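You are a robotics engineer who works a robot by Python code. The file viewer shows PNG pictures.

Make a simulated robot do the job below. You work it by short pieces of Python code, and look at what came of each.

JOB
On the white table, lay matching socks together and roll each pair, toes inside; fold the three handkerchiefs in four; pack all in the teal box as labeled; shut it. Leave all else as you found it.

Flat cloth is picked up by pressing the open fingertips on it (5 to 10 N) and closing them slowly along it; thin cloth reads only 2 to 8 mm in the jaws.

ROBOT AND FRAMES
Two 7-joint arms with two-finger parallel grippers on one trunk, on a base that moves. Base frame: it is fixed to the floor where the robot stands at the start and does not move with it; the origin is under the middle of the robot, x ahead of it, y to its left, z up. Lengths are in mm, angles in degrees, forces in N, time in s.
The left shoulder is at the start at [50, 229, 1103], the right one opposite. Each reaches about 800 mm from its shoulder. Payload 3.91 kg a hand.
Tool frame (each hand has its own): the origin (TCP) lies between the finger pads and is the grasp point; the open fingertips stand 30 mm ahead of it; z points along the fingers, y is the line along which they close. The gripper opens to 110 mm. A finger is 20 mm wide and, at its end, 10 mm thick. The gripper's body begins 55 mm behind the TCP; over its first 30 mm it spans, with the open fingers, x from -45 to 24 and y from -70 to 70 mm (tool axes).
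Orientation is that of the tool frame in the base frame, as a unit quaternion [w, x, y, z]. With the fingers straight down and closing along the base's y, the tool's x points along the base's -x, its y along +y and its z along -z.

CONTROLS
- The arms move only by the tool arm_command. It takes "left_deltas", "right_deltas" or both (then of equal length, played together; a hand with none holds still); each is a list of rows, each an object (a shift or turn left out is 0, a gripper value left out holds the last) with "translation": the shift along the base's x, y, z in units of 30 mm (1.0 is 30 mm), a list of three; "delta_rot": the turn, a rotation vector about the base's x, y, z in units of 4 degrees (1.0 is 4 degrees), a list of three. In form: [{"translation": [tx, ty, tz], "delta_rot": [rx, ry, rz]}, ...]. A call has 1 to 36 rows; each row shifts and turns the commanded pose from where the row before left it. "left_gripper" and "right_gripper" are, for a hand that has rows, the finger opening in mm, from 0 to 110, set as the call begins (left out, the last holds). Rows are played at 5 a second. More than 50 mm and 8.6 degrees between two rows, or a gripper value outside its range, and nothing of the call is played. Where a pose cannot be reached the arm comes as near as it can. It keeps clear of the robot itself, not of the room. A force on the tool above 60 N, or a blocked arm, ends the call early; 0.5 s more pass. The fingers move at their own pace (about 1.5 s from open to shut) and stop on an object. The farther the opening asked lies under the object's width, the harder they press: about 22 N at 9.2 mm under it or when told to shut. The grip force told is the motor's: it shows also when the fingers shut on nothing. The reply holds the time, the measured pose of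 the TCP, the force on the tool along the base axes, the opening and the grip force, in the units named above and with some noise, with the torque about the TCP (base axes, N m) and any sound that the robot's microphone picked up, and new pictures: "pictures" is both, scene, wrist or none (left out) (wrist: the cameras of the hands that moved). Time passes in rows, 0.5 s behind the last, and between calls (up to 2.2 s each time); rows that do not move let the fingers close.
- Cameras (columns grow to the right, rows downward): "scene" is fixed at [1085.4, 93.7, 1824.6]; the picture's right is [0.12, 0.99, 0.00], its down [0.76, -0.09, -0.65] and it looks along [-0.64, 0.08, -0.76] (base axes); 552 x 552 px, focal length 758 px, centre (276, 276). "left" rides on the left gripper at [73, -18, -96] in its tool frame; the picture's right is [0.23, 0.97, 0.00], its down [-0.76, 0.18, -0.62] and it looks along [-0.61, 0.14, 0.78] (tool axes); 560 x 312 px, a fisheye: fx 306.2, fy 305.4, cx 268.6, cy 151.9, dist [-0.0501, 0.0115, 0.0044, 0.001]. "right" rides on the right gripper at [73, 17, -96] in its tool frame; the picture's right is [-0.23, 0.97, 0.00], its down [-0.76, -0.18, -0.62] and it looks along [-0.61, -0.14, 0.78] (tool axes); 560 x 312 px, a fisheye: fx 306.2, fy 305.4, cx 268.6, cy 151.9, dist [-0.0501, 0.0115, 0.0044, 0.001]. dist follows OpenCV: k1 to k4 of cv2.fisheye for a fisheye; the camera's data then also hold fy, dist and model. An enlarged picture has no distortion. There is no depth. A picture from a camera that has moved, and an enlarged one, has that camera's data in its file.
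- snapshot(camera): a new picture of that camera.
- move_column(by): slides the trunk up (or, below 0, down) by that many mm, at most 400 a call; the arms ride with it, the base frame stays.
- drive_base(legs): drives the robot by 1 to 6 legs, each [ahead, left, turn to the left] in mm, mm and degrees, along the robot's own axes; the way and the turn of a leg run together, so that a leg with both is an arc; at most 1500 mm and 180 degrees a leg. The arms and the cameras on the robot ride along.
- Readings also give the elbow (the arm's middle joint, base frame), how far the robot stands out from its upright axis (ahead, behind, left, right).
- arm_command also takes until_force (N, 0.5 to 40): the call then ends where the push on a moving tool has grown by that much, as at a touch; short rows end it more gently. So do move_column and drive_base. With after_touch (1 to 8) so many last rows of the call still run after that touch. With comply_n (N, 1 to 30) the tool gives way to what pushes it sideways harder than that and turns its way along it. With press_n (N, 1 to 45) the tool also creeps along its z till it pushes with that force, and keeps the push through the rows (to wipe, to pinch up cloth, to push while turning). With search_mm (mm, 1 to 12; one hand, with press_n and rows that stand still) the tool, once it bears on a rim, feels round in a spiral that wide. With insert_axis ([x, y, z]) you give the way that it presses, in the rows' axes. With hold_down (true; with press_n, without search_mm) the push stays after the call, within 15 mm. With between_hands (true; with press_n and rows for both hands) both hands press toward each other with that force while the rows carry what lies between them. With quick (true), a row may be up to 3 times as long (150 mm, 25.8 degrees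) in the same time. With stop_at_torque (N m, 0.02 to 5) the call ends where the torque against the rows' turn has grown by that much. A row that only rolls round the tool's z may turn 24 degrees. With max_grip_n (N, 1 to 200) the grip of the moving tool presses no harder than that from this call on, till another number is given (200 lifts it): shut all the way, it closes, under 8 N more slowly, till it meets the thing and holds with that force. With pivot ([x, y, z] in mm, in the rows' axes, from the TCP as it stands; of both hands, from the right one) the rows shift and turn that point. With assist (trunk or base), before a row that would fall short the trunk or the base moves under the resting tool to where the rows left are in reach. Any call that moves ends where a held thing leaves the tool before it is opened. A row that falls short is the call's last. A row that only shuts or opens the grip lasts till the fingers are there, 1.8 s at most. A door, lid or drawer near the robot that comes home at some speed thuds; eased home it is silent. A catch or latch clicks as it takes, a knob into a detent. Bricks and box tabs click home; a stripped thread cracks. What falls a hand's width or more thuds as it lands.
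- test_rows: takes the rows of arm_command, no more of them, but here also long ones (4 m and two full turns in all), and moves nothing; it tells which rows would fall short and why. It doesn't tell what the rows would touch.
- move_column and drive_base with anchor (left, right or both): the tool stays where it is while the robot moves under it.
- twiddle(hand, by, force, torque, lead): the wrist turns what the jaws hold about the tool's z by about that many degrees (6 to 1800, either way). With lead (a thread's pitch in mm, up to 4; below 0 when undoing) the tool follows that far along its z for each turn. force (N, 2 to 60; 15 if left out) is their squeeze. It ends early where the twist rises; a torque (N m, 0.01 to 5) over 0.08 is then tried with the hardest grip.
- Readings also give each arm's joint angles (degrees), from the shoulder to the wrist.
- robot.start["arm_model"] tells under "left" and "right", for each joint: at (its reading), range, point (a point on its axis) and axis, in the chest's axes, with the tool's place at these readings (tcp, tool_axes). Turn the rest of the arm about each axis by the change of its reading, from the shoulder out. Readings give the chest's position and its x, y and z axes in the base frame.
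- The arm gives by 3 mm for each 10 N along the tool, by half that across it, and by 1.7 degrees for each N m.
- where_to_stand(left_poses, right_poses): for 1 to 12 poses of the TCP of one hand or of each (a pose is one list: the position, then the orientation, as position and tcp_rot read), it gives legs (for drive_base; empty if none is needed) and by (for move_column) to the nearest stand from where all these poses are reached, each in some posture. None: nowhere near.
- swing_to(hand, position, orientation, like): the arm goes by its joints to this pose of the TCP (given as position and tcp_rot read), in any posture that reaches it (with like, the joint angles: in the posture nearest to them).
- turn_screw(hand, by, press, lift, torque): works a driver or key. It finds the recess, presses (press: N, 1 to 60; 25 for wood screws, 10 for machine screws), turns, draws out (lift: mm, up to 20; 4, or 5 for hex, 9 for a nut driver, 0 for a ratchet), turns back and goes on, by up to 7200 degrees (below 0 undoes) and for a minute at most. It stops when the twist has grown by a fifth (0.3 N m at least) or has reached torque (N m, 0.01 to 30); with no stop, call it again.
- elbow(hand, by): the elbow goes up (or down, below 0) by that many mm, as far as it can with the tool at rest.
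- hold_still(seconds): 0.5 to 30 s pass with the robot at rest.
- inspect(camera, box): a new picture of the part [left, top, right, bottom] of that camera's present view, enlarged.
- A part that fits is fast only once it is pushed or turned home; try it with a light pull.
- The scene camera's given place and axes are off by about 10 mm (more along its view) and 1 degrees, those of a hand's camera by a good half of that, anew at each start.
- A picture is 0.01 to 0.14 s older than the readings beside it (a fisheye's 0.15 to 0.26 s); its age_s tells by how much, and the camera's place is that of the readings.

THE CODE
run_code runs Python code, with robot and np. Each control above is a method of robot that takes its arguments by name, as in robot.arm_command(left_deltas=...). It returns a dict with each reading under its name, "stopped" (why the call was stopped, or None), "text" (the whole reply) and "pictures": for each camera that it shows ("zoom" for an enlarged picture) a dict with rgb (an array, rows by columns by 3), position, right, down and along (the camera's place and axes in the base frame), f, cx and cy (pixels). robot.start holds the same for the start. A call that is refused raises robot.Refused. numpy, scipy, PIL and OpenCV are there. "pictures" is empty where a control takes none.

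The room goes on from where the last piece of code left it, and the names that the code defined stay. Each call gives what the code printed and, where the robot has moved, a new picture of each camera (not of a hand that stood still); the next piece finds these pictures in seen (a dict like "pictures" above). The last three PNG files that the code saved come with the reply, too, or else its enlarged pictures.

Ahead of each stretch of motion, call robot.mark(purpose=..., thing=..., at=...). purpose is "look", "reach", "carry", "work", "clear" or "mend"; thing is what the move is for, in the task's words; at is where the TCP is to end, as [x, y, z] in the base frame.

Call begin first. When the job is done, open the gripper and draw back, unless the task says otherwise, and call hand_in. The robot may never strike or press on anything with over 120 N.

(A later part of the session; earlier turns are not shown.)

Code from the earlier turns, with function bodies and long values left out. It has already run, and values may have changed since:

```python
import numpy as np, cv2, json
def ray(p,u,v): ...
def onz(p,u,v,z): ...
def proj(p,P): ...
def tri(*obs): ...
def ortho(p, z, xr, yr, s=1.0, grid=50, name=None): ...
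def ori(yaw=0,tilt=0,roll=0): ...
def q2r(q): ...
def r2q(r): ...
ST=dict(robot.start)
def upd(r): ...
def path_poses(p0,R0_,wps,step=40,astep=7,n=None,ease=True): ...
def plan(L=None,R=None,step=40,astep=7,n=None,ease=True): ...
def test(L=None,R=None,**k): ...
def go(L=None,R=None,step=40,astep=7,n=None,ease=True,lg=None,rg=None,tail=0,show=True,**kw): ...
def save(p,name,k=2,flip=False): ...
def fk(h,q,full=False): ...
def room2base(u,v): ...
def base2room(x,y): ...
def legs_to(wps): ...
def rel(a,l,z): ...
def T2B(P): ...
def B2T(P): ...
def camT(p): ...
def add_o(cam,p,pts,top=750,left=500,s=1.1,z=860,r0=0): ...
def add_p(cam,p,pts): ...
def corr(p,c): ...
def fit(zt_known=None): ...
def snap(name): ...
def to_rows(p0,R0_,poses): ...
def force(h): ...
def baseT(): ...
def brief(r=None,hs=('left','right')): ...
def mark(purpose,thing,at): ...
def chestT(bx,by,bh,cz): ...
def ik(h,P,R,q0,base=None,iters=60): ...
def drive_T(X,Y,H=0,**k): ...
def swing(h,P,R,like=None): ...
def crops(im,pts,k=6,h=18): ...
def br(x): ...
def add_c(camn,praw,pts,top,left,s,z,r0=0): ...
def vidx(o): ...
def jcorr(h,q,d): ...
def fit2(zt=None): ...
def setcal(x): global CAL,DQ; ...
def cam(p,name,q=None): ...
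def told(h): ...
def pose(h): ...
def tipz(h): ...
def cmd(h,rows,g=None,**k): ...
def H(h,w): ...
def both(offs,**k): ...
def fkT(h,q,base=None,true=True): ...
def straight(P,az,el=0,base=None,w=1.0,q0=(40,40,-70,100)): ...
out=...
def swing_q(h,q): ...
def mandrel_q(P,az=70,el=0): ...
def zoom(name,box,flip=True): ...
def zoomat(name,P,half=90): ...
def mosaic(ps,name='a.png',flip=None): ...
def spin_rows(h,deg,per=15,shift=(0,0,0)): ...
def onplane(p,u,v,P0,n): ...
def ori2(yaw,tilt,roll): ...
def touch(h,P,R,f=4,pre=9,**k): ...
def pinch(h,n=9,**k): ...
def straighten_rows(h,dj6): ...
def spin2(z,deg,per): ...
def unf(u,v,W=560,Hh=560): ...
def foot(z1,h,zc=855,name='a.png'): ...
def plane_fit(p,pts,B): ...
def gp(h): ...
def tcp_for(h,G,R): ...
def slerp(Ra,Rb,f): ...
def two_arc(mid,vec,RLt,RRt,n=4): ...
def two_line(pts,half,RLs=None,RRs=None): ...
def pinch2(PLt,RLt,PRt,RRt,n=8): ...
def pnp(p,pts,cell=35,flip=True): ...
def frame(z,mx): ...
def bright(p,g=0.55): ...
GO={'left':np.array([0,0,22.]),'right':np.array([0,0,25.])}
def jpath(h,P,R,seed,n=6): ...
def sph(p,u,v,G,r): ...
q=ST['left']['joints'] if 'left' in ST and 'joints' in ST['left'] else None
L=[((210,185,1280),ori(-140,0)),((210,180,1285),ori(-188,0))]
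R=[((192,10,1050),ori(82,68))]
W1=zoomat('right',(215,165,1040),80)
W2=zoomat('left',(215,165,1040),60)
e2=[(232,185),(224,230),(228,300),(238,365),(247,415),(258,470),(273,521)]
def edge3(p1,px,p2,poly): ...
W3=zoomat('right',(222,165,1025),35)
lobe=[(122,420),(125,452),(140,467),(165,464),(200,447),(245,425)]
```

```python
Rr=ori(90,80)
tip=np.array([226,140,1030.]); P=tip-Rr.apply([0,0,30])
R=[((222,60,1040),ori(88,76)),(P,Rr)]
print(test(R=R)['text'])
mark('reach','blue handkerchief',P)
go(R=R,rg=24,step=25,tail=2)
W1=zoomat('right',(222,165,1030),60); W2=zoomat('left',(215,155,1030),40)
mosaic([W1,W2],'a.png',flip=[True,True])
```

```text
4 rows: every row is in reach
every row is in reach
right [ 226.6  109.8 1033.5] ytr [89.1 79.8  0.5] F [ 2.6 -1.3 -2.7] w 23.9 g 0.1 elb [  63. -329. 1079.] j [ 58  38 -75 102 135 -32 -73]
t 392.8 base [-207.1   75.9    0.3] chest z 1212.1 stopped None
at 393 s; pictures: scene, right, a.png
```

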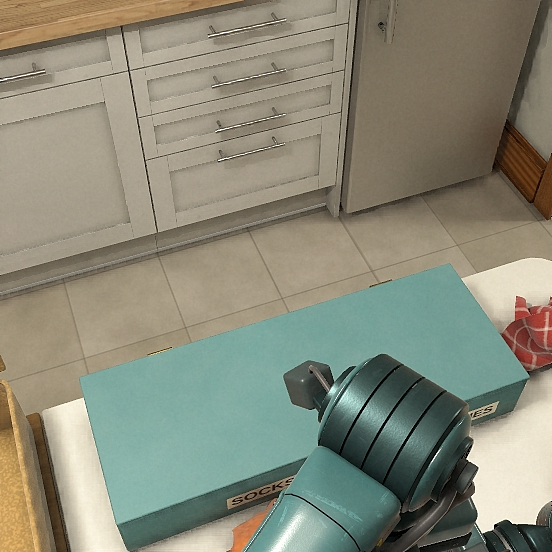

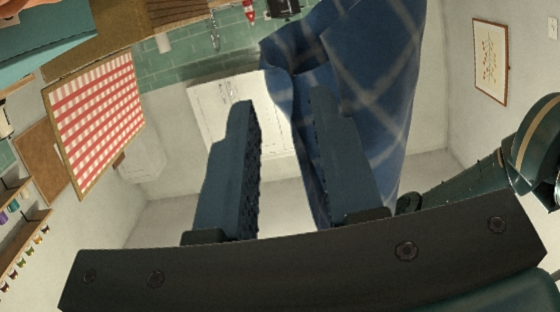

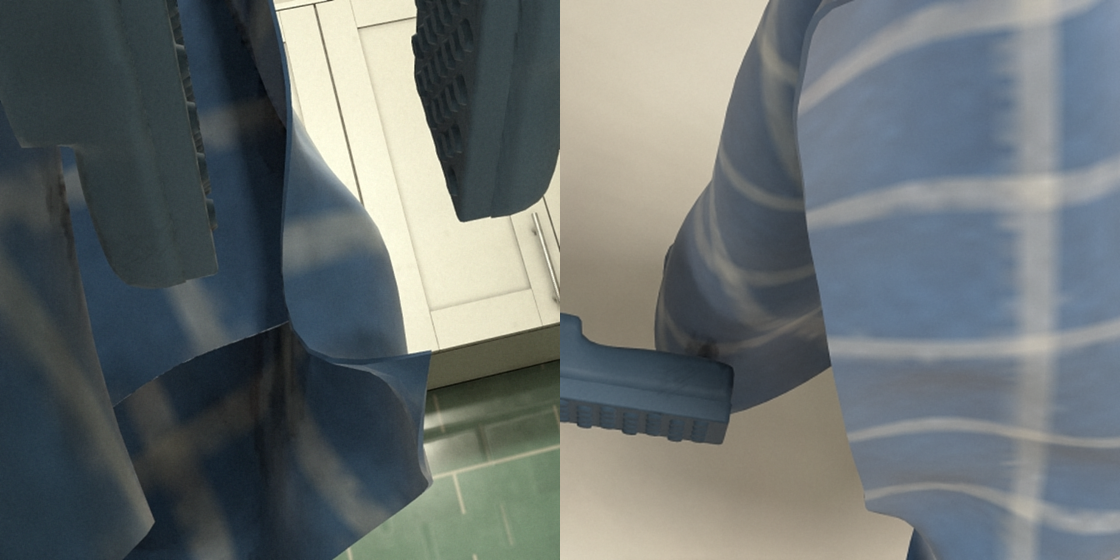

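```python
for px in [(430,353),(428,483),(335,558),(320,355),(285,290),(288,150),(275,10),(288,323),(200,355),(115,405),(215,272),(460,220)]:
    print(px,[np.round(onplane(W1,*unf(*px),np.array([0,y,0.]),np.array([0,1.,0])),1) for y in (140,160,170,180,200)])
print(tri((W1,*unf(430,353)),(W2,*unf(308,508))))
for px in [(308,508),(290,440),(270,355),(245,220),(350,525),(355,558),(165,443)]:
    print(px,[np.round(onz(W2,*unf(*px),z)) for z in (1000,1020,1040,1080)])
```

```text
(430, 353) [array([ 233. ,  140. , 1008.6]), array([ 236. ,  160. , 1012.9]), array([ 237.5,  170. , 1015.1]), array([ 238.9,  180. , 1017.2]), array([ 241.9,  200. , 1021.5])]
(428, 483) [array([229.7, 140. , 996.2]), array([232.1, 160. , 998.6]), array([233.4, 170. , 999.9]), array([ 234.6,  180. , 1001.1]), array([ 237. ,  200. , 1003.6])]
(335, 558) [array([219.2, 140. , 991.5]), array([220.1, 160. , 993.3]), array([220.5, 170. , 994.2]), array([221. , 180. , 995.1]), array([221.9, 200. , 996.9])]
(320, 355) [array([ 221.8,  140. , 1010.9]), array([ 223.1,  160. , 1015.5]), array([ 223.7,  170. , 1017.8]), array([ 224.3,  180. , 1020.1]), array([ 225.6,  200. , 1024.8])]
(285, 290) [array([ 219.5,  140. , 1018.4]), array([ 220.5,  160. , 1024.1]), array([ 221.,  170., 1027.]), array([ 221.5,  180. , 1029.9]), array([ 222.4,  200. , 1035.6])]
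(288, 150) [array([ 222.9,  140. , 1034. ]), array([ 224.4,  160. , 1042. ]), array([ 225.1,  170. , 1046. ]), array([ 225.9,  180. , 1050.1]), array([ 227.3,  200. , 1058.1])]
(275, 10) [array([ 224.9,  140. , 1051.8]), array([ 226.6,  160. , 1062.5]), array([ 227.5,  170. , 1067.8]), array([ 228.4,  180. , 1073.1]), array([ 230.1,  200. , 1083.8])]
(288, 323) [array([ 219.2,  140. , 1014.9]), array([ 220.1,  160. , 1020.1]), array([ 220.5,  170. , 1022.7]), array([ 221. ,  180. , 1025.3]), array([ 221.9,  200. , 1030.5])]
(200, 355) [array([ 209.7,  140. , 1013.5]), array([ 209.2,  160. , 1018.6]), array([ 208.9,  170. , 1021.1]), array([ 208.7,  180. , 1023.6]), array([ 208.2,  200. , 1028.6])]
(115, 405) [array([ 200.5,  140. , 1010.4]), array([ 198.7,  160. , 1015. ]), array([ 197.8,  170. , 1017.3]), array([ 196.8,  180. , 1019.6]), array([ 195. ,  200. , 1024.1])]
(215, 272) [array([ 212.6,  140. , 1021.9]), array([ 212.6,  160. , 1028.1]), array([ 212.6,  170. , 1031.3]), array([ 212.5,  180. , 1034.4]), array([ 212.5,  200. , 1040.6])]
(460, 220) [array([ 239.9,  140. , 1022. ]), array([ 243.8,  160. , 1028.3]), array([ 245.8,  170. , 1031.4]), array([ 247.7,  180. , 1034.5]), array([ 251.7,  200. , 1040.8])]
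(array([ 228.2,  159.1, 1013.7]), [7.6, 7.6])
(308, 508) [array([ 218.,  159., 1000.]), array([ 222.,  160., 1020.]), array([ 225.,  162., 1040.]), array([ 232.,  165., 1080.])]
(290, 440) [array([ 207.,  154., 1000.]), array([ 211.,  156., 1020.]), array([ 214.,  157., 1040.]), array([ 222.,  161., 1080.])]
(270, 355) [array([ 191.,  148., 1000.]), array([ 196.,  150., 1020.]), array([ 201.,  152., 1040.]), array([ 210.,  156., 1080.])]
(245, 220) [array([ 165.,  139., 1000.]), array([ 171.,  142., 1020.]), array([ 177.,  144., 1040.]), array([ 189.,  149., 1080.])]
(350, 525) [array([ 220.,  167., 1000.]), array([ 224.,  168., 1020.]), array([ 227.,  169., 1040.]), array([ 233.,  172., 1080.])]
(355, 558) [array([ 226.,  169., 1000.]), array([ 229.,  170., 1020.]), array([ 232.,  171., 1040.]), array([ 238.,  173., 1080.])]
(165, 443) [array([ 209.,  129., 1000.]), array([ 213.,  132., 1020.]), array([ 217.,  135., 1040.]), array([ 225.,  141., 1080.])]
at 393 s; pictures: none, as the robot has not moved
```

```python
Rr=ori(90,80)
tip=np.array([229.5,186,1024.]); P=tip-Rr.apply([0,0,30])
mark('reach','blue handkerchief',P)
go(R=[(P,Rr)],rg=29,step=12,tail=1)
W1=zoomat('right',(226,180,1024),60); W2=zoomat('left',(215,165,1030),40)
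mosaic([W1,W2],'a.png',flip=[True,True])
```

```text
right [ 229.5  156.5 1028.7] ytr [90.  80.3 -0.3] F [ 2.7 -1.  -2.6] w 29.0 g 0.0 elb [  85. -293. 1076.] j [ 60  30 -79  98 134 -27 -72]
t 394.5 base [-207.1   75.9    0.3] chest z 1213.2 stopped None
at 395 s; pictures: scene, right, a.png
```

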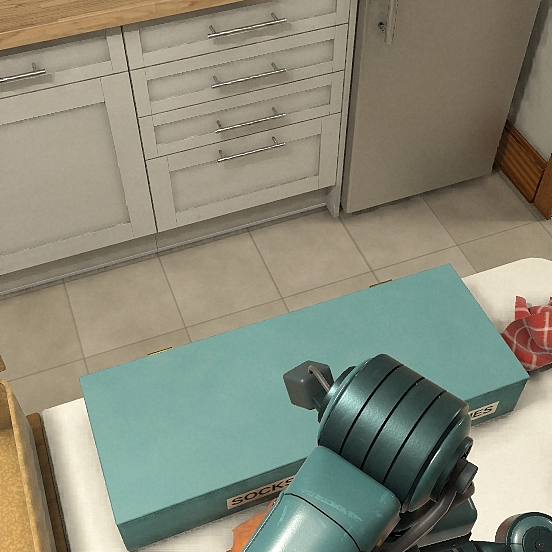

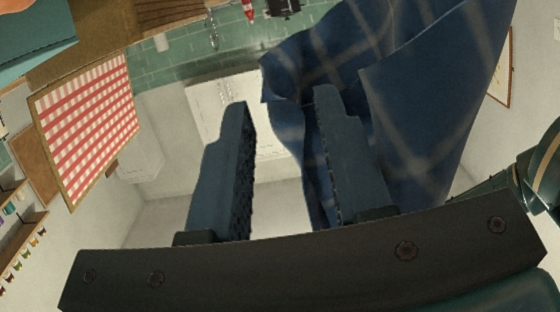

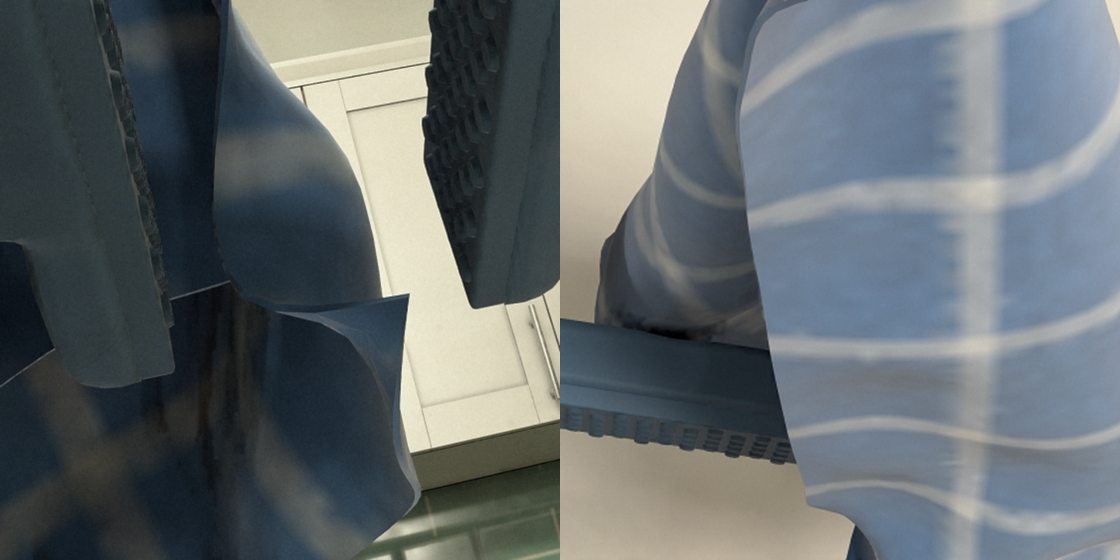

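```python
mark('reach','blue handkerchief',pose('right')[0])
cmd('right',[{}]*3,g=0,max_grip_n=200)
brief(hs=('right',))
W1=zoomat('right',(226,180,1024),60); W2=zoomat('left',(215,165,1030),40)
mosaic([W1,W2],'a.png',flip=[True,True])
```

```text
right [ 229.7  156.7 1028.7] ytr [90.5 80.2 -0.3] F [ 2.8 -1.2 -2.7] w 1.9 g 22.1 elb [  85. -292. 1075.] j [ 59  30 -78  97 134 -28 -73]
t 395.7 base [-207.1   75.9    0.3] chest z 1213.2 stopped None
at 396 s; pictures: scene, right, a.png
```

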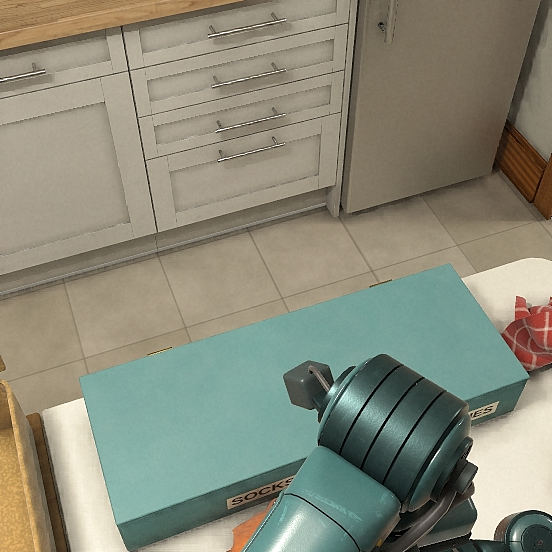

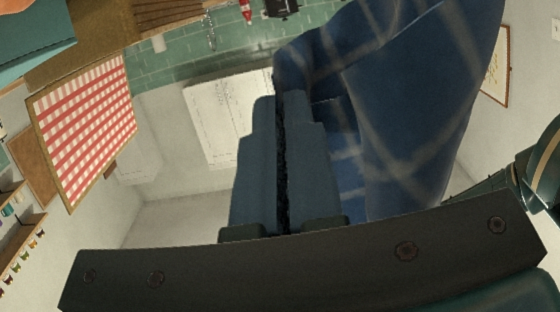

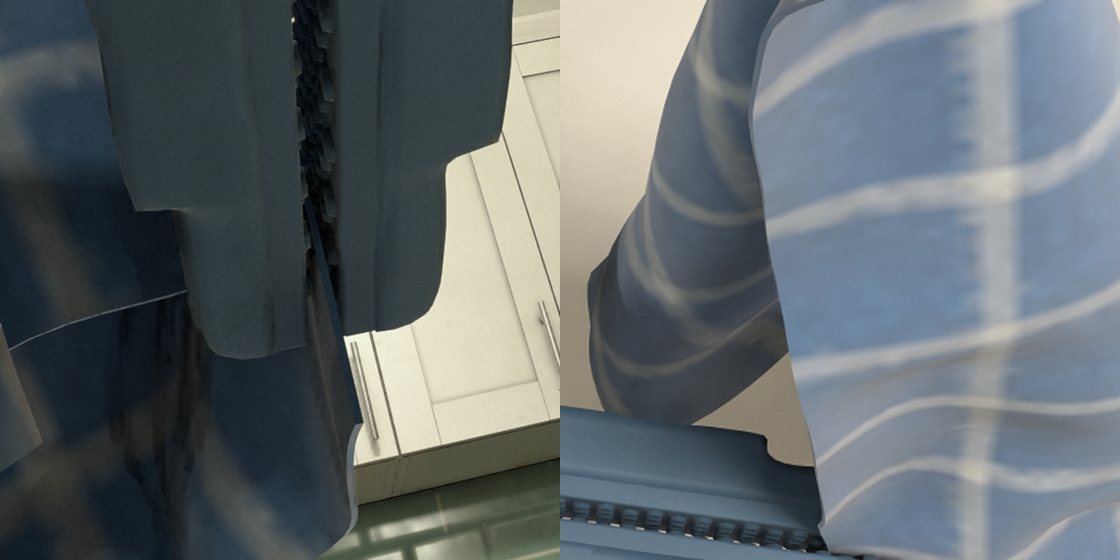

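```python
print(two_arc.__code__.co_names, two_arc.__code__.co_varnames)
GO['right']=22
print(gp('left'),gp('right'),np.linalg.norm(gp('left')-gp('right')))
out=two_arc(np.array([215,110,1185.]),np.array([0,228,0.]),ori(90,-45),ori(90,0),n=5)
L,R=out
for (a,Ra),(b,Rb) in zip(L,R): print(np.round(a),np.round(b),np.round(np.linalg.norm(a+Ra.apply([0,0,22])-b-Rb.apply([0,0,22]))))
print(test(L=L,R=R)['text'])
q=np.array(ST['left_joint angles'],float)
for a,Ra in L:
    q,e,el=ik('left',a,Ra,q); print(np.round(q),round(e,2),np.round(el))
q=np.array(ST['right_joint angles'],float)
for a,Ra in R:
    q,e,el=ik('right',a,Ra,q); print(np.round(q),round(e,2),np.round(el))
```

```text
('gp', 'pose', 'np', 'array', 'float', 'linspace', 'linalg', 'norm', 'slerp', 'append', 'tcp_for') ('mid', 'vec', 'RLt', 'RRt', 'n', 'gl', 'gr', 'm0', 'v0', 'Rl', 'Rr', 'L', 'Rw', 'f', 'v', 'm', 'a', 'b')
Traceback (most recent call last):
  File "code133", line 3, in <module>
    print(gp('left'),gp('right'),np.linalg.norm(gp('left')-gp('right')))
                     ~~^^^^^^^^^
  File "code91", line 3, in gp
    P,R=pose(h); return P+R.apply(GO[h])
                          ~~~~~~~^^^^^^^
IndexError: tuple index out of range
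at 396 s; pictures: none, as the robot has not moved
```

```python
print(GO)
GO['right']=np.array([0,0,22.])
print(gp('left'),gp('right'),np.linalg.norm(gp('left')-gp('right')))
out=two_arc(np.array([215,110,1185.]),np.array([0,228,0.]),ori(90,-45),ori(90,0),n=5)
L,R=out
for (a,Ra),(b,Rb) in zip(L,R): print(np.round(a),np.round(b),np.round(np.linalg.norm(a+Ra.apply([0,0,22])-b-Rb.apply([0,0,22]))))
print(test(L=L,R=R)['text'])
q=np.array(ST['left_joint angles'],float)
for a,Ra in L:
    q,e,el=ik('left',a,Ra,q); print(np.round(q),round(e,2),np.round(el))
q=np.array(ST['right_joint angles'],float)
for a,Ra in R:
    q,e,el=ik('right',a,Ra,q); print(np.round(q),round(e,2),np.round(el))
```

```text
{'left': array([ 0.,  0., 22.]), 'right': 22}
[ 210.2  180.3 1263.1] [ 229.7  178.4 1025. ] 238.8681060269807
[ 207.  199. 1288.] [ 228.  116. 1048.] 237.0
[ 207.  224. 1278.] [ 226.   70. 1078.] 235.0
[ 209.  245. 1252.] [ 222.   29. 1123.] 232.0
[ 212.  249. 1222.] [ 218.    6. 1170.] 230.0
[ 215.  240. 1201.] [ 215.   -4. 1207.] 228.0
16 rows: every row is in reach
every row is in reach
[132.  36. -96.  96. -55.  94.  38.] 0.09 [  37.  474. 1385.]
[127.  47. -92. 102. -57.  88.  21.] 0.14 [  22.  518. 1350.]
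[120.  56. -89. 107. -57.  82.   0.] 0.0 [   5.  551. 1309.]
[111.  61. -86. 108. -54.  75. -22.] 0.0 [  -4.  567. 1275.]
[103.  61. -84. 106. -48.  72. -45.] 0.0 [   1.  569. 1253.]
[ 81.  37. -93. 104. 126. -28. -52.] 0.02 [ 100. -324. 1170.]
[  99.   40. -102.  108.  122.  -39.  -38.] 0.0 [  92. -337. 1247.]
[ 113.   40. -105.  107.  122.  -56.  -31.] 0.0 [  78. -335. 1306.]
[ 123.   34. -106.  102.  124.  -74.  -27.] 0.25 [  72. -309. 1354.]
[ 130.   25. -107.   95.  125.  -89.  -26.] 0.12 [  70. -267. 1393.]
at 396 s; pictures: scene
```

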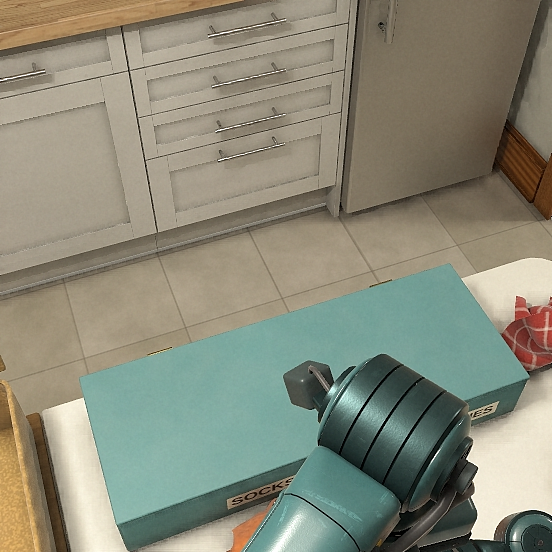

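```python
mark('work','blue handkerchief',R[-1][0])
go(L=L,R=R,step=28,astep=6,tail=4)
W1=snap('right'); W2=snap('left')
save(W1,'r.png',k=2,flip=True); save(W2,'l.png',k=2,flip=True)
```

```text
left [ 216.2  241.5 1201.4] ytr [ 90.3 -46.   -1.3] F [ 0.2 -0.4 -0.3] w 1.9 g 22.1 elb [  -3.  568. 1254.] j [104  62 -85 107 -48  71 -45]
right [ 210.3    2.2 1208.6] ytr [89.6  1.2  0.6] F [ 0.3  0.  -0.1] w 1.9 g 22.5 elb [  75. -268. 1386.] j [ 128   25 -105   96  125  -90  -24]
t 400.7 base [-207.1   75.9    0.3] chest z 1212.7 stopped None
at 402 s; pictures: scene, right, left, r.png, l.png
```

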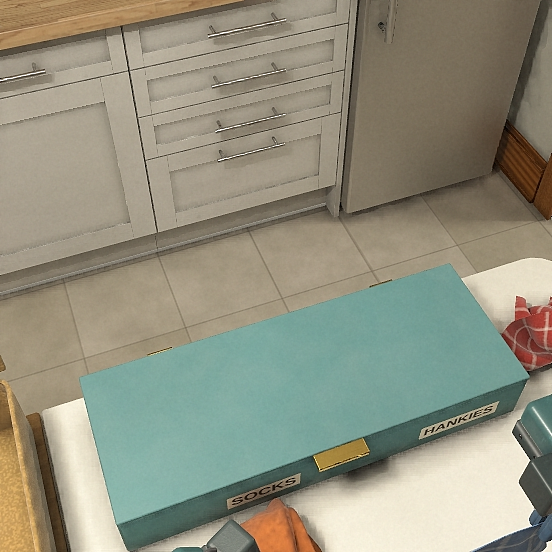

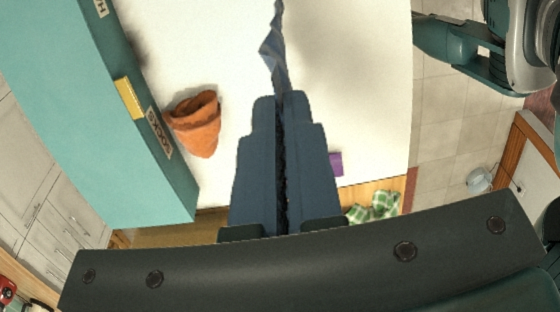

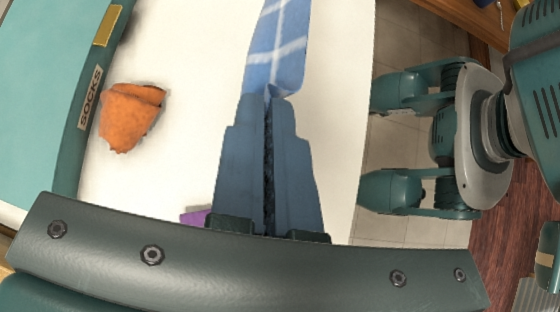

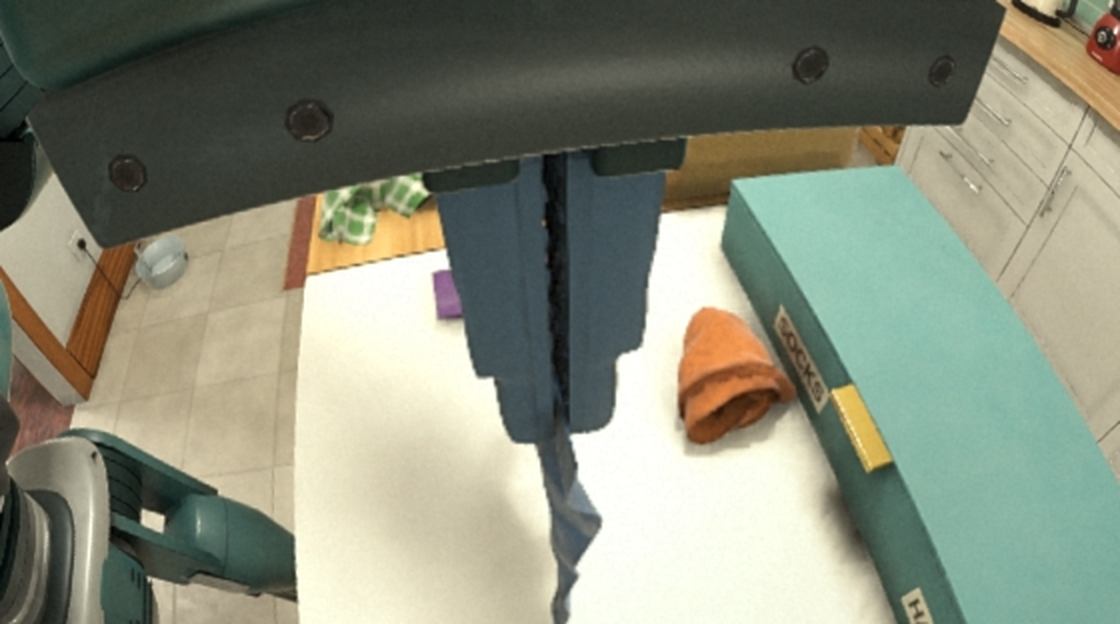

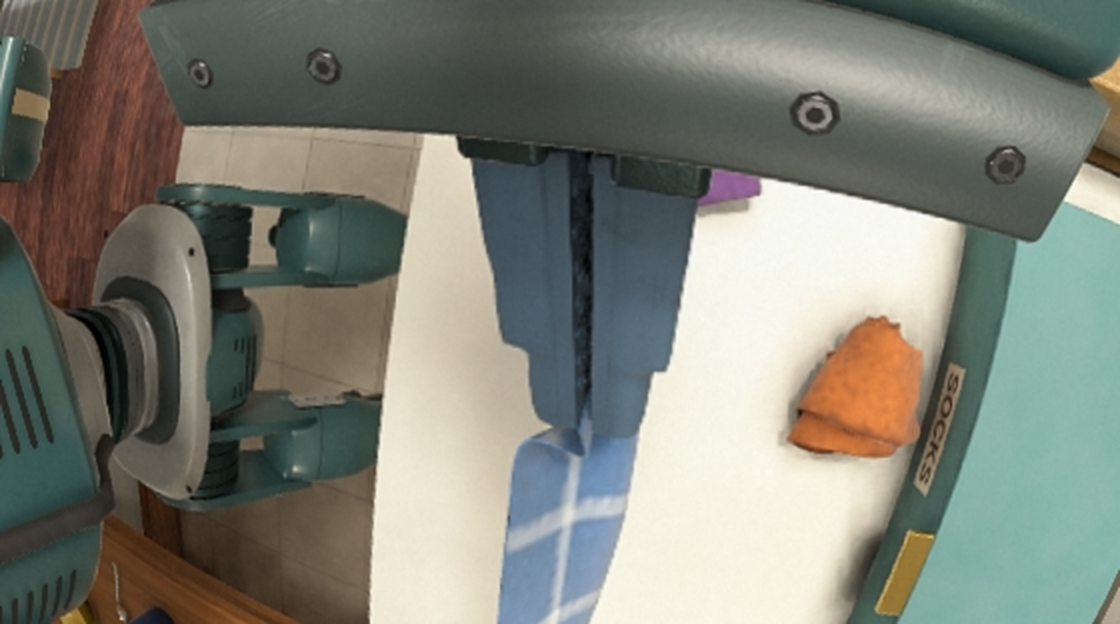

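```python
W1=cam(zoom('right',(210,0,350,140)),'right') if False else zoomat('right',(212,-5,1000),60)
W2=zoomat('left',(215,170,1185),75)
S=zoomat('scene',(212,60,1185),70)
mosaic([W1,W2,S],'a.png',flip=[True,True,False])
print(pose('right')[0],gp('left')-gp('right'))
```

```text
[ 210.3    2.2 1208.6] [  6.7 223.   -0.5]
at 402 s; pictures: a.png
```

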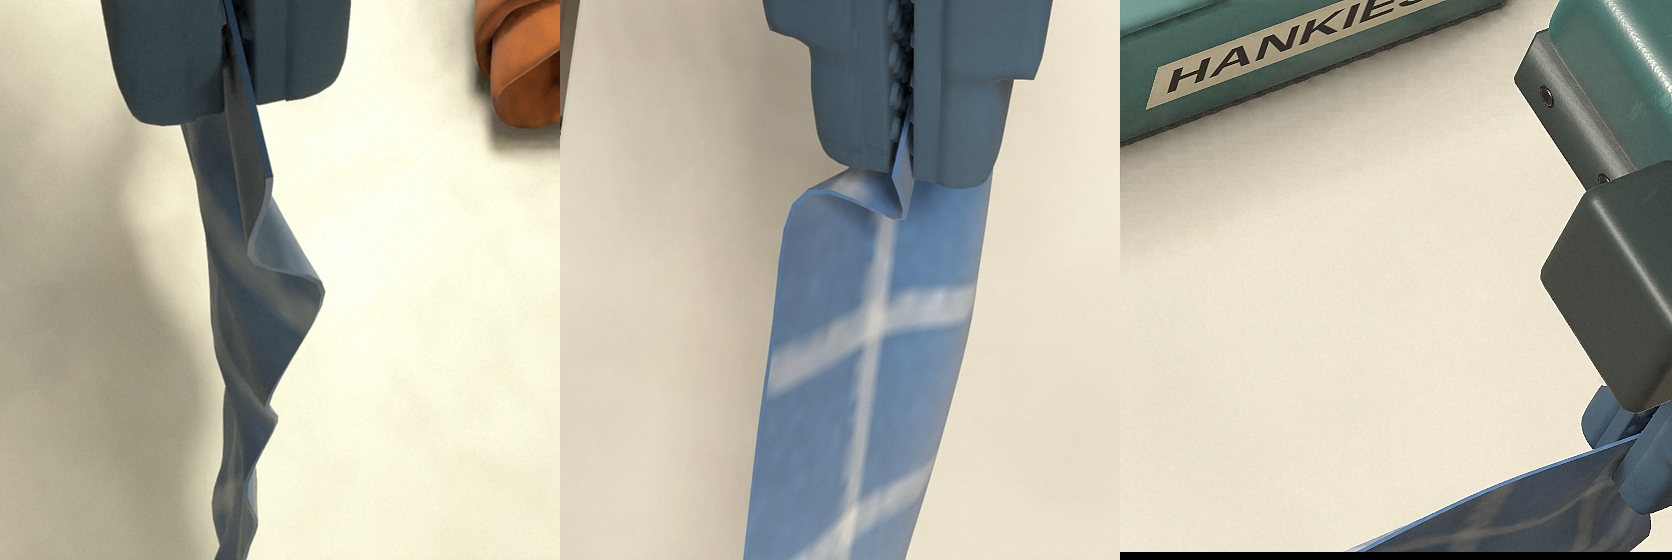

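```python
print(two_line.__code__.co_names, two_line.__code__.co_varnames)
def pair(X,h,Ym,half,RL_,RR_,dx=0):
    return (tcp_for('left',np.array([X+dx,Ym+half,855+h]),RL_),RL_),(tcp_for('right',np.array([X-dx,Ym-half,855+h]),RR_),RR_)
RLs,RRs=ori(90,-45),ori(90,0)
pts=[(130,300,85),(55,268,72),(85,250,72),(130,232,72),(200,190,72),(270,145,72),(318,112,72)]
W=[pair(X,h,Ym,117.5,RLs,RRs) for X,h,Ym in pts]
L=[w[0] for w in W]; R=[w[1] for w in W]
print(test(L=L,R=R)['text'])
q=np.array(ST['left_joint angles'],float)
for a,Ra in L:
    q,e,el=ik('left',a,Ra,q); print(np.round(q),round(e,2),np.round(el))
q=np.array(ST['right_joint angles'],float)
for a,Ra in R:
    q,e,el=ik('right',a,Ra,q); print(np.round(q),round(e,2),np.round(el))
```

```text
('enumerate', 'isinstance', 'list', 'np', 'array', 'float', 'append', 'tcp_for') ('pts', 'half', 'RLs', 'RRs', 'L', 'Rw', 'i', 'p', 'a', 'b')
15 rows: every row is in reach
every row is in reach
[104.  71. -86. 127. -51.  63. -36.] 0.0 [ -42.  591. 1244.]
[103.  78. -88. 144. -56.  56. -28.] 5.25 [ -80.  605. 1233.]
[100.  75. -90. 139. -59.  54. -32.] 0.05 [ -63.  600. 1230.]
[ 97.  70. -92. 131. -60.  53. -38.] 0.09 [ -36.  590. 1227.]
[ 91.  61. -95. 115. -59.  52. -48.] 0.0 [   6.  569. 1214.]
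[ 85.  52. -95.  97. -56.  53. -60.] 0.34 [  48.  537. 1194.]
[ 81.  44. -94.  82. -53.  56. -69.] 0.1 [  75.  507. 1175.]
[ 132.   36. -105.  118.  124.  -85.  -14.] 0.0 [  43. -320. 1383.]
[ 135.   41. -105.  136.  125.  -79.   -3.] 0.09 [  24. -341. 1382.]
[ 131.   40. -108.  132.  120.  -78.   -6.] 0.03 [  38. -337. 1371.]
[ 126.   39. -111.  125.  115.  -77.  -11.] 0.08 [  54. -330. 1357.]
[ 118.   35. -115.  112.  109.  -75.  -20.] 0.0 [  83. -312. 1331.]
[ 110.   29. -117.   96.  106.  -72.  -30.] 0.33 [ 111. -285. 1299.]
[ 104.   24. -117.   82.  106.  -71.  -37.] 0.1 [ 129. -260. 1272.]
at 402 s; pictures: scene
```

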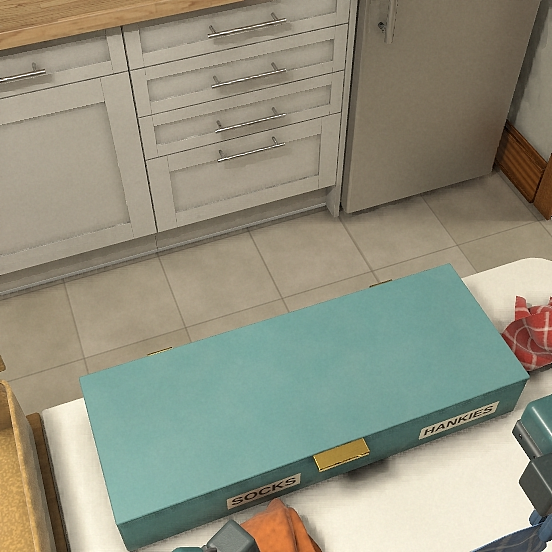

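```python
pts=[(140,300,88),(75,272,72),(100,254,72),(145,236,72),(210,193,72),(278,146,72),(325,112,72)]
W=[pair(X,h,Ym,118,RLs,RRs) for X,h,Ym in pts]
L=[w[0] for w in W]; R=[w[1] for w in W]
mark('work','blue handkerchief',R[-1][0])
go(L=L[:2],R=R[:2],step=25,tail=1)
go(L=L[2:],R=R[2:],step=16,tail=2)
W1=snap('right'); W2=snap('left')
save(W1,'r.png',k=2,flip=True); save(W2,'l.png',k=2,flip=True)
```

```text
left [  74.9  203.9 1142.8] ytr [ 90.1 -44.9  -0. ] F [ 0.3 -1.9 -0.4] w 1.9 g 21.6 elb [ -66.  598. 1236.] j [104  76 -88 141 -56  57 -30]
right [  75.2  -44.7 1148.6] ytr [90.  -0.2  0.1] F [-0.1  1.9 -0.2] w 1.9 g 22.0 elb [  29. -337. 1383.] j [ 134   40 -106  132  124  -81   -6]
t 404.0 base [-207.    75.9    0.3] chest z 1212.2 stopped None
left [325.5 205.8 981. ] ytr [ 90.  -45.5  -0.2] F [ 0.2 -5.9  0.2] w 1.9 g 21.3 elb [  79.  499. 1170.] j [ 80  43 -92  80 -53  57 -70]
right [326.4 -46.9 988.5] ytr [89.8 -0.1 -0.2] F [ 0.   5.7 -0.4] w 1.9 g 22.3 elb [ 131. -256. 1269.] j [ 103   22 -117   80  107  -72  -39]
t 409.7 base [-207.    75.9    0.3] chest z 1212.4 stopped None
at 410 s; pictures: scene, right, left, r.png, l.png
```

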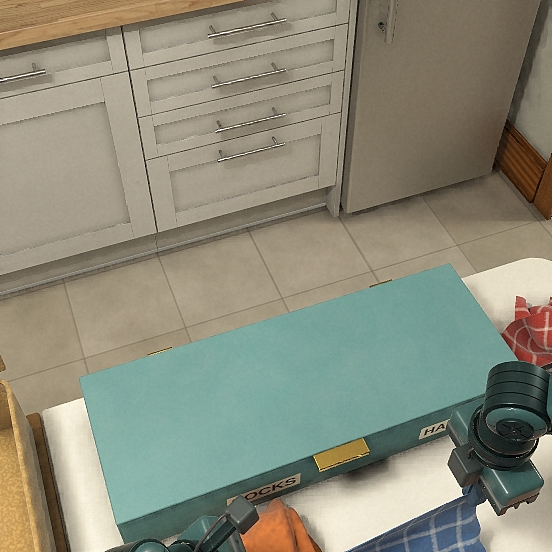

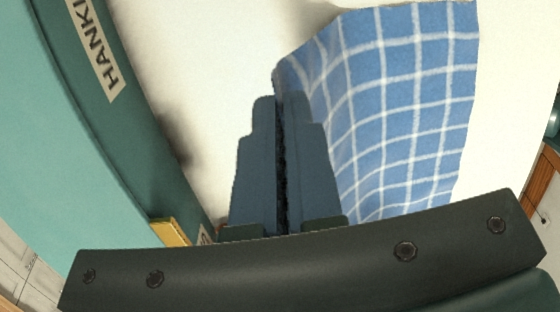

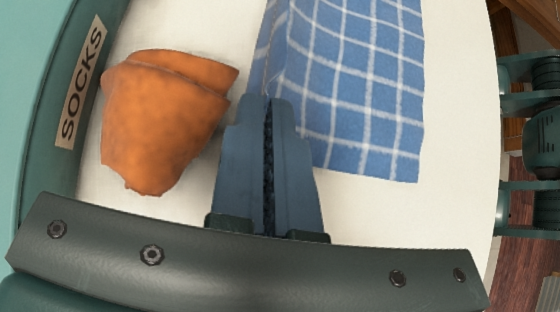

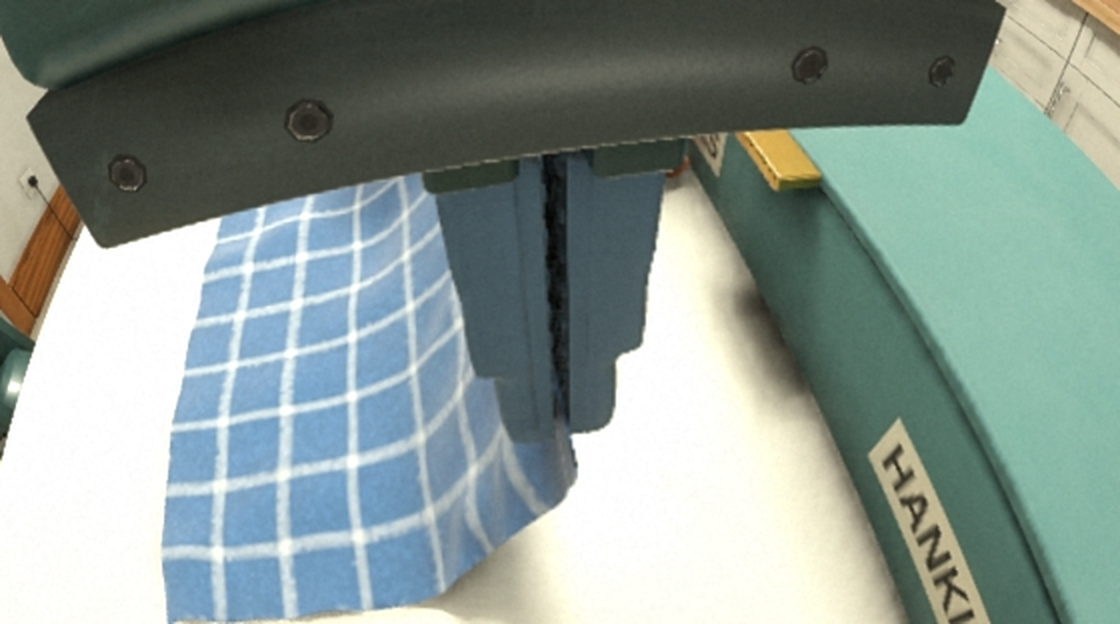

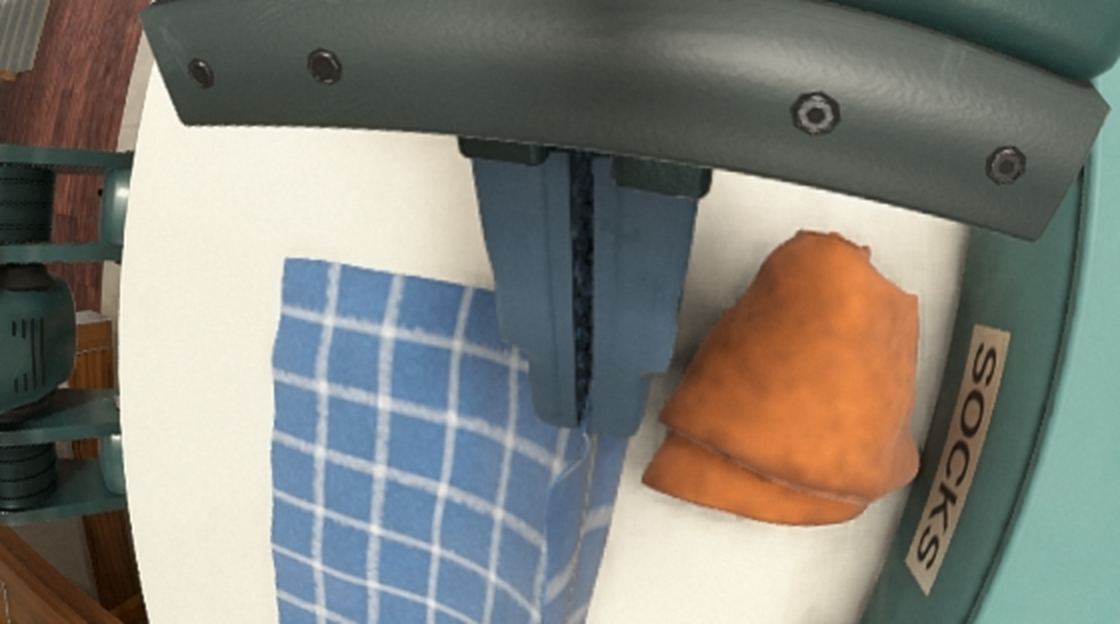

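```python
def fz(p,u,v,z=856):  # from flipped 2x picture
    return onz(p,559-(u-0.5)/2,311-(v-0.5)/2,z)
for px in [(285,258),(272,360),(270,500),(278,620),(400,272),(495,290)]: print('L',px,np.round(fz(W2,*px)))
for px in [(168,622),(162,550),(172,430),(200,300),(220,218),(290,619),(370,609),(440,596)]: print('R',px,np.round(fz(W1,*px)))
print(gp('left'),gp('right'))
a=ortho(W1,856,(80,360),(-120,260),s=1.6,grid=50); b=ortho(W2,856,(80,360),(-120,260),s=1.6,grid=50)
print(type(a))
```

```text
L (285, 258) [153. 193. 856.]
L (272, 360) [150. 140. 856.]
L (270, 500) [149.  60. 856.]
L (278, 620) [148. -27. 856.]
L (400, 272) [220. 196. 856.]
L (495, 290) [265. 195. 856.]
R (168, 622) [149. -62. 856.]
R (162, 550) [145. -28. 856.]
R (172, 430) [145.  36. 856.]
R (200, 300) [148. 122. 856.]
R (220, 218) [148. 195. 856.]
R (290, 619) [211. -63. 856.]
R (370, 609) [247. -62. 856.]
R (440, 596) [275. -60. 856.]
[325.6 190.1 965.5] [326.5 -46.9 966.5]
<class 'numpy.ndarray'>
at 410 s; pictures: none, as the robot has not moved
```

```python
pts=[(290,112,70,115.5,0),(250,100,69,115,.3),(212,68,68,115,.65),(184,36,67,115,1)]
W=[pair(X,h,Ym,hf,ori2(90,-45+4*f,-12*f),ori2(90,0,-28*f),dx=1.5*f) for X,h,Ym,hf,f in pts]
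L=[w[0] for w in W]; R=[w[1] for w in W]
print(R[-1][1].apply([0,0,1]),L[-1][1].apply([0,0,1]))
print(test(L=L,R=R)['text'])
mark('work','blue handkerchief',R[-1][0])
go(L=L,R=R,step=14,tail=2)
W1=snap('right'); W2=snap('left')
save(W1,'r.png',k=2,flip=True); save(W2,'l.png',k=2,flip=True)
```

```text
[ 0.5 -0.  -0.9] [ 0.2 -0.7 -0.7]
7 rows: every row is in reach
every row is in reach
left [181.8 197.7 907.5] ytr [ 80.5 -39.2 -14.9] F [ 0.2 -1.9 -0.4] w 1.9 g 22.1 elb [  18.  556. 1173.] j [  80   58 -111  118  -92   28  -44]
right [169.8 -47.8 910.2] ytr [ 89.8  -0.1 -27.2] F [ 0.9  1.7 -0.2] w 1.9 g 22.0 elb [ 115. -304. 1232.] j [  97   32 -128  130   43  -70   24]
t 413.7 base [-207.1   75.9    0.3] chest z 1212.0 stopped None
at 414 s; pictures: scene, right, left, r.png, l.png
```

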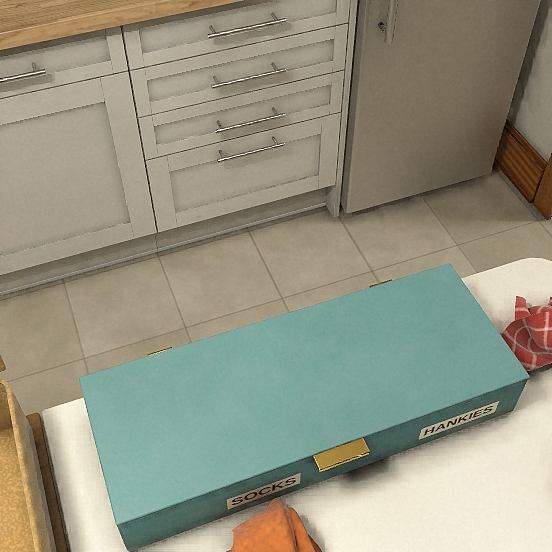

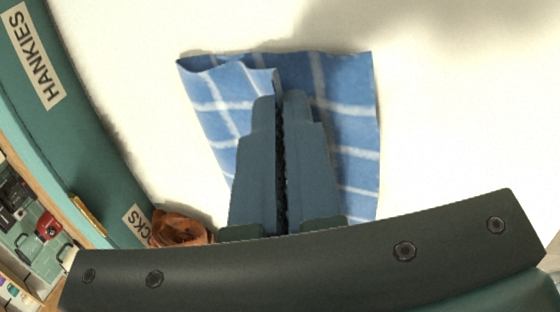

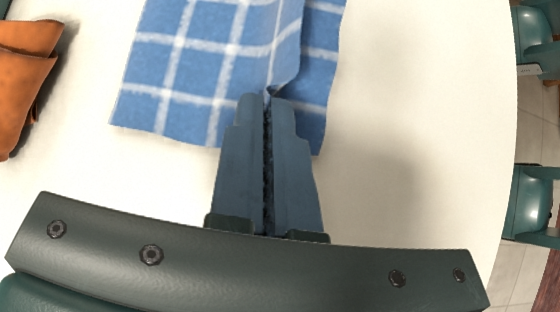

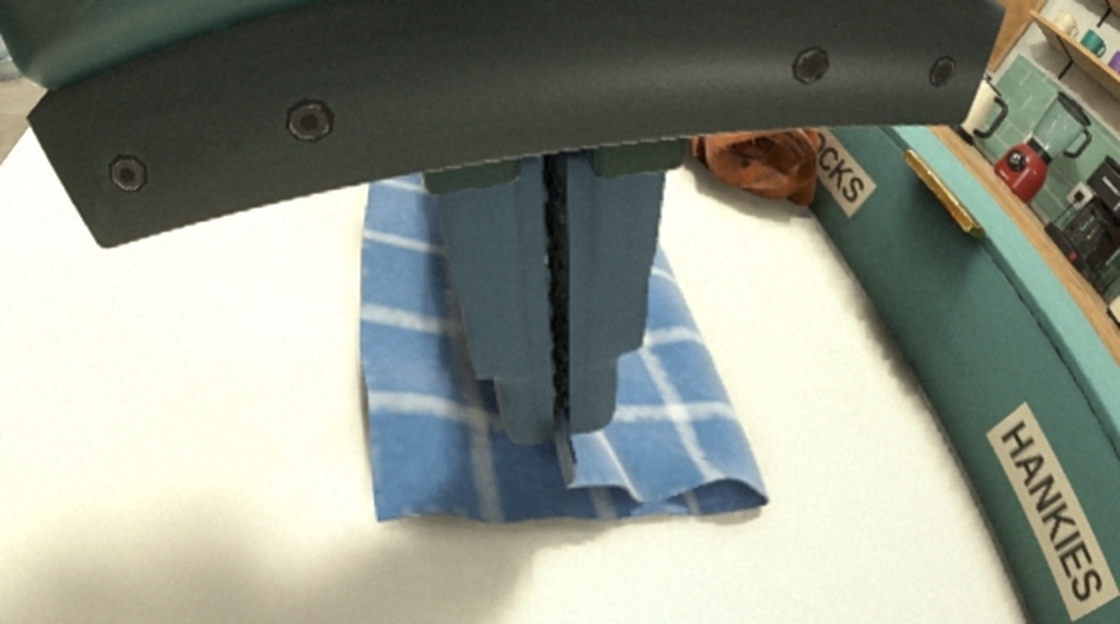

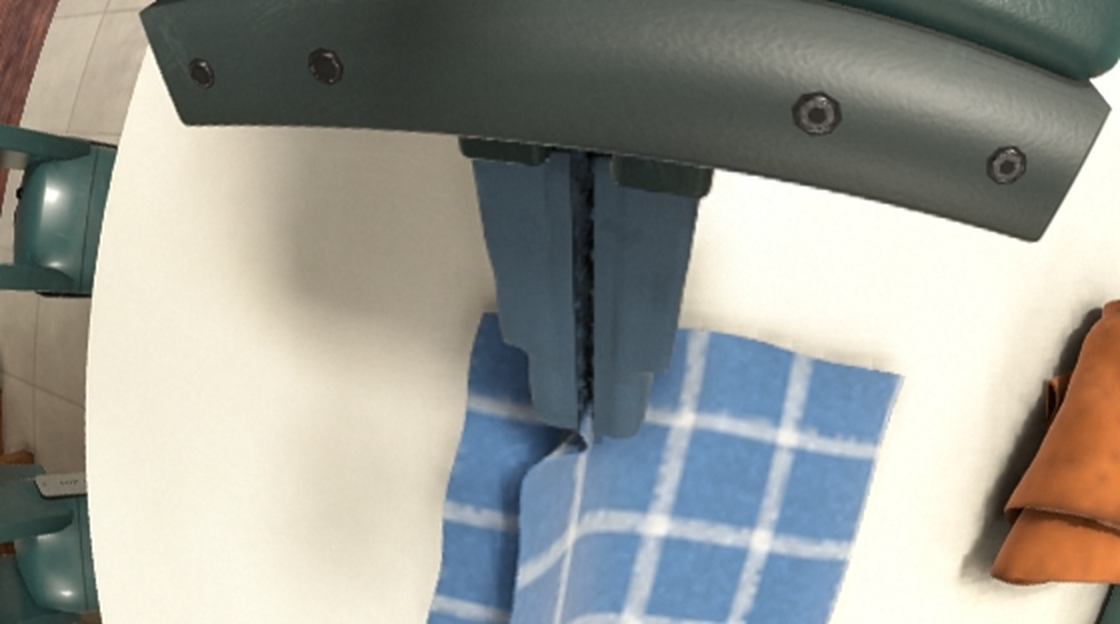

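```python
for px in [(483,313),(447,500),(428,620),(903,377),(872,480),(832,620),(690,330)]: print('L',px,np.round(fz(W2,*px,857)))
for px in [(379,520),(364,370),(366,220),(768,502),(730,410),(668,255),(600,517)]: print('R',px,np.round(fz(W1,*px,857)))
print(gp('left'),gp('right'))
W1=zoomat('right',(200,-55,870),90); W2=zoomat('left',(185,175,885),70)
mosaic([W1,W2],'a.png',flip=[True,True])
```

```text
L (483, 313) [153. 193. 857.]
L (447, 500) [151. 137. 857.]
L (428, 620) [149.  92. 857.]
L (903, 377) [287. 196. 857.]
L (872, 480) [284. 161. 857.]
L (832, 620) [286. 107. 857.]
L (690, 330) [212. 199. 857.]
R (379, 520) [144. -65. 857.]
R (364, 370) [143. -22. 857.]
R (366, 220) [144.  40. 857.]
R (768, 502) [274. -64. 857.]
R (730, 410) [274. -26. 857.]
R (668, 255) [278.  57. 857.]
R (600, 517) [205. -65. 857.]
[185.2 183.5 891. ] [179.9 -47.9 890.6]
at 414 s; pictures: a.png
```

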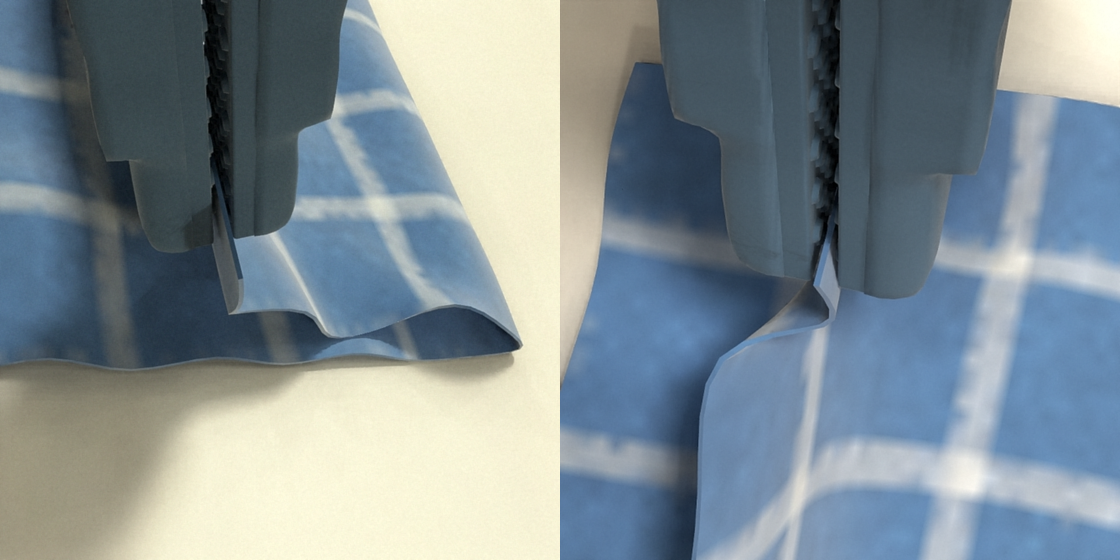

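```python
RL1,RR1=pose('left')[1],pose('right')[1]
gl=np.array([173,182.5,855+19.]); gr=np.array([164,-48.5,855+19.])
mark('work','blue handkerchief',tcp_for('right',gr,RR1))
go(L=[(tcp_for('left',gl,RL1),RL1)],R=[(tcp_for('right',gr,RR1),RR1)],step=10,tail=1)
mark('clear','blue handkerchief',(140,-50,960))
PL_,PR_=pose('left')[0],pose('right')[0]
robot.arm_command(left_deltas=[{}]*2,right_deltas=[{}]*2,left_gripper=24,right_gripper=24)
go(L=[(PL_+[-14,6,14],RL1),(PL_+[-22,12,70],ori(90,-35))],R=[(PR_+[-14,0,12],RR1),(PR_+[-10,-10,75],ori(90,0))],step=18,tail=1)
W1=snap('right'); W2=snap('left')
save(W1,'r.png',k=2,flip=True); save(W2,'l.png',k=2,flip=True)
```

```text
left [171.1 196.1 893.4] ytr [ 80.3 -39.3 -15.6] F [ 1.6 -0.9  6.2] w 1.9 g 22.1 elb [  15.  556. 1166.] j [  78   58 -112  118  -96   25  -41]
right [154.4 -49.1 892.7] ytr [ 89.9  -0.1 -27.3] F [0.6 1.3 0.2] w 1.9 g 22.3 elb [ 115. -304. 1212.] j [  93   32 -128  131   38  -72   26]
t 414.9 base [-207.    76.     0.3] chest z 1211.9 stopped None
left [147.5 207.9 960.9] ytr [ 90.1 -34.9   0.6] F [ 0.3 -0.2 -0.5] w 23.7 g 0.1 elb [   7.  565. 1199.] j [  87   61 -107  124  -81   46  -38]
right [145.8 -58.6 969.2] ytr [90.  -0.1 -0.5] F [ 0.1 -0.1  0.3] w 23.7 g 0.1 elb [  92. -333. 1269.] j [ 105   38 -118  125   90  -70   -6]
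t 419.0 base [-207.    75.9    0.3] chest z 1211.8 stopped None
at 419 s; pictures: scene, right, left, r.png, l.png
```

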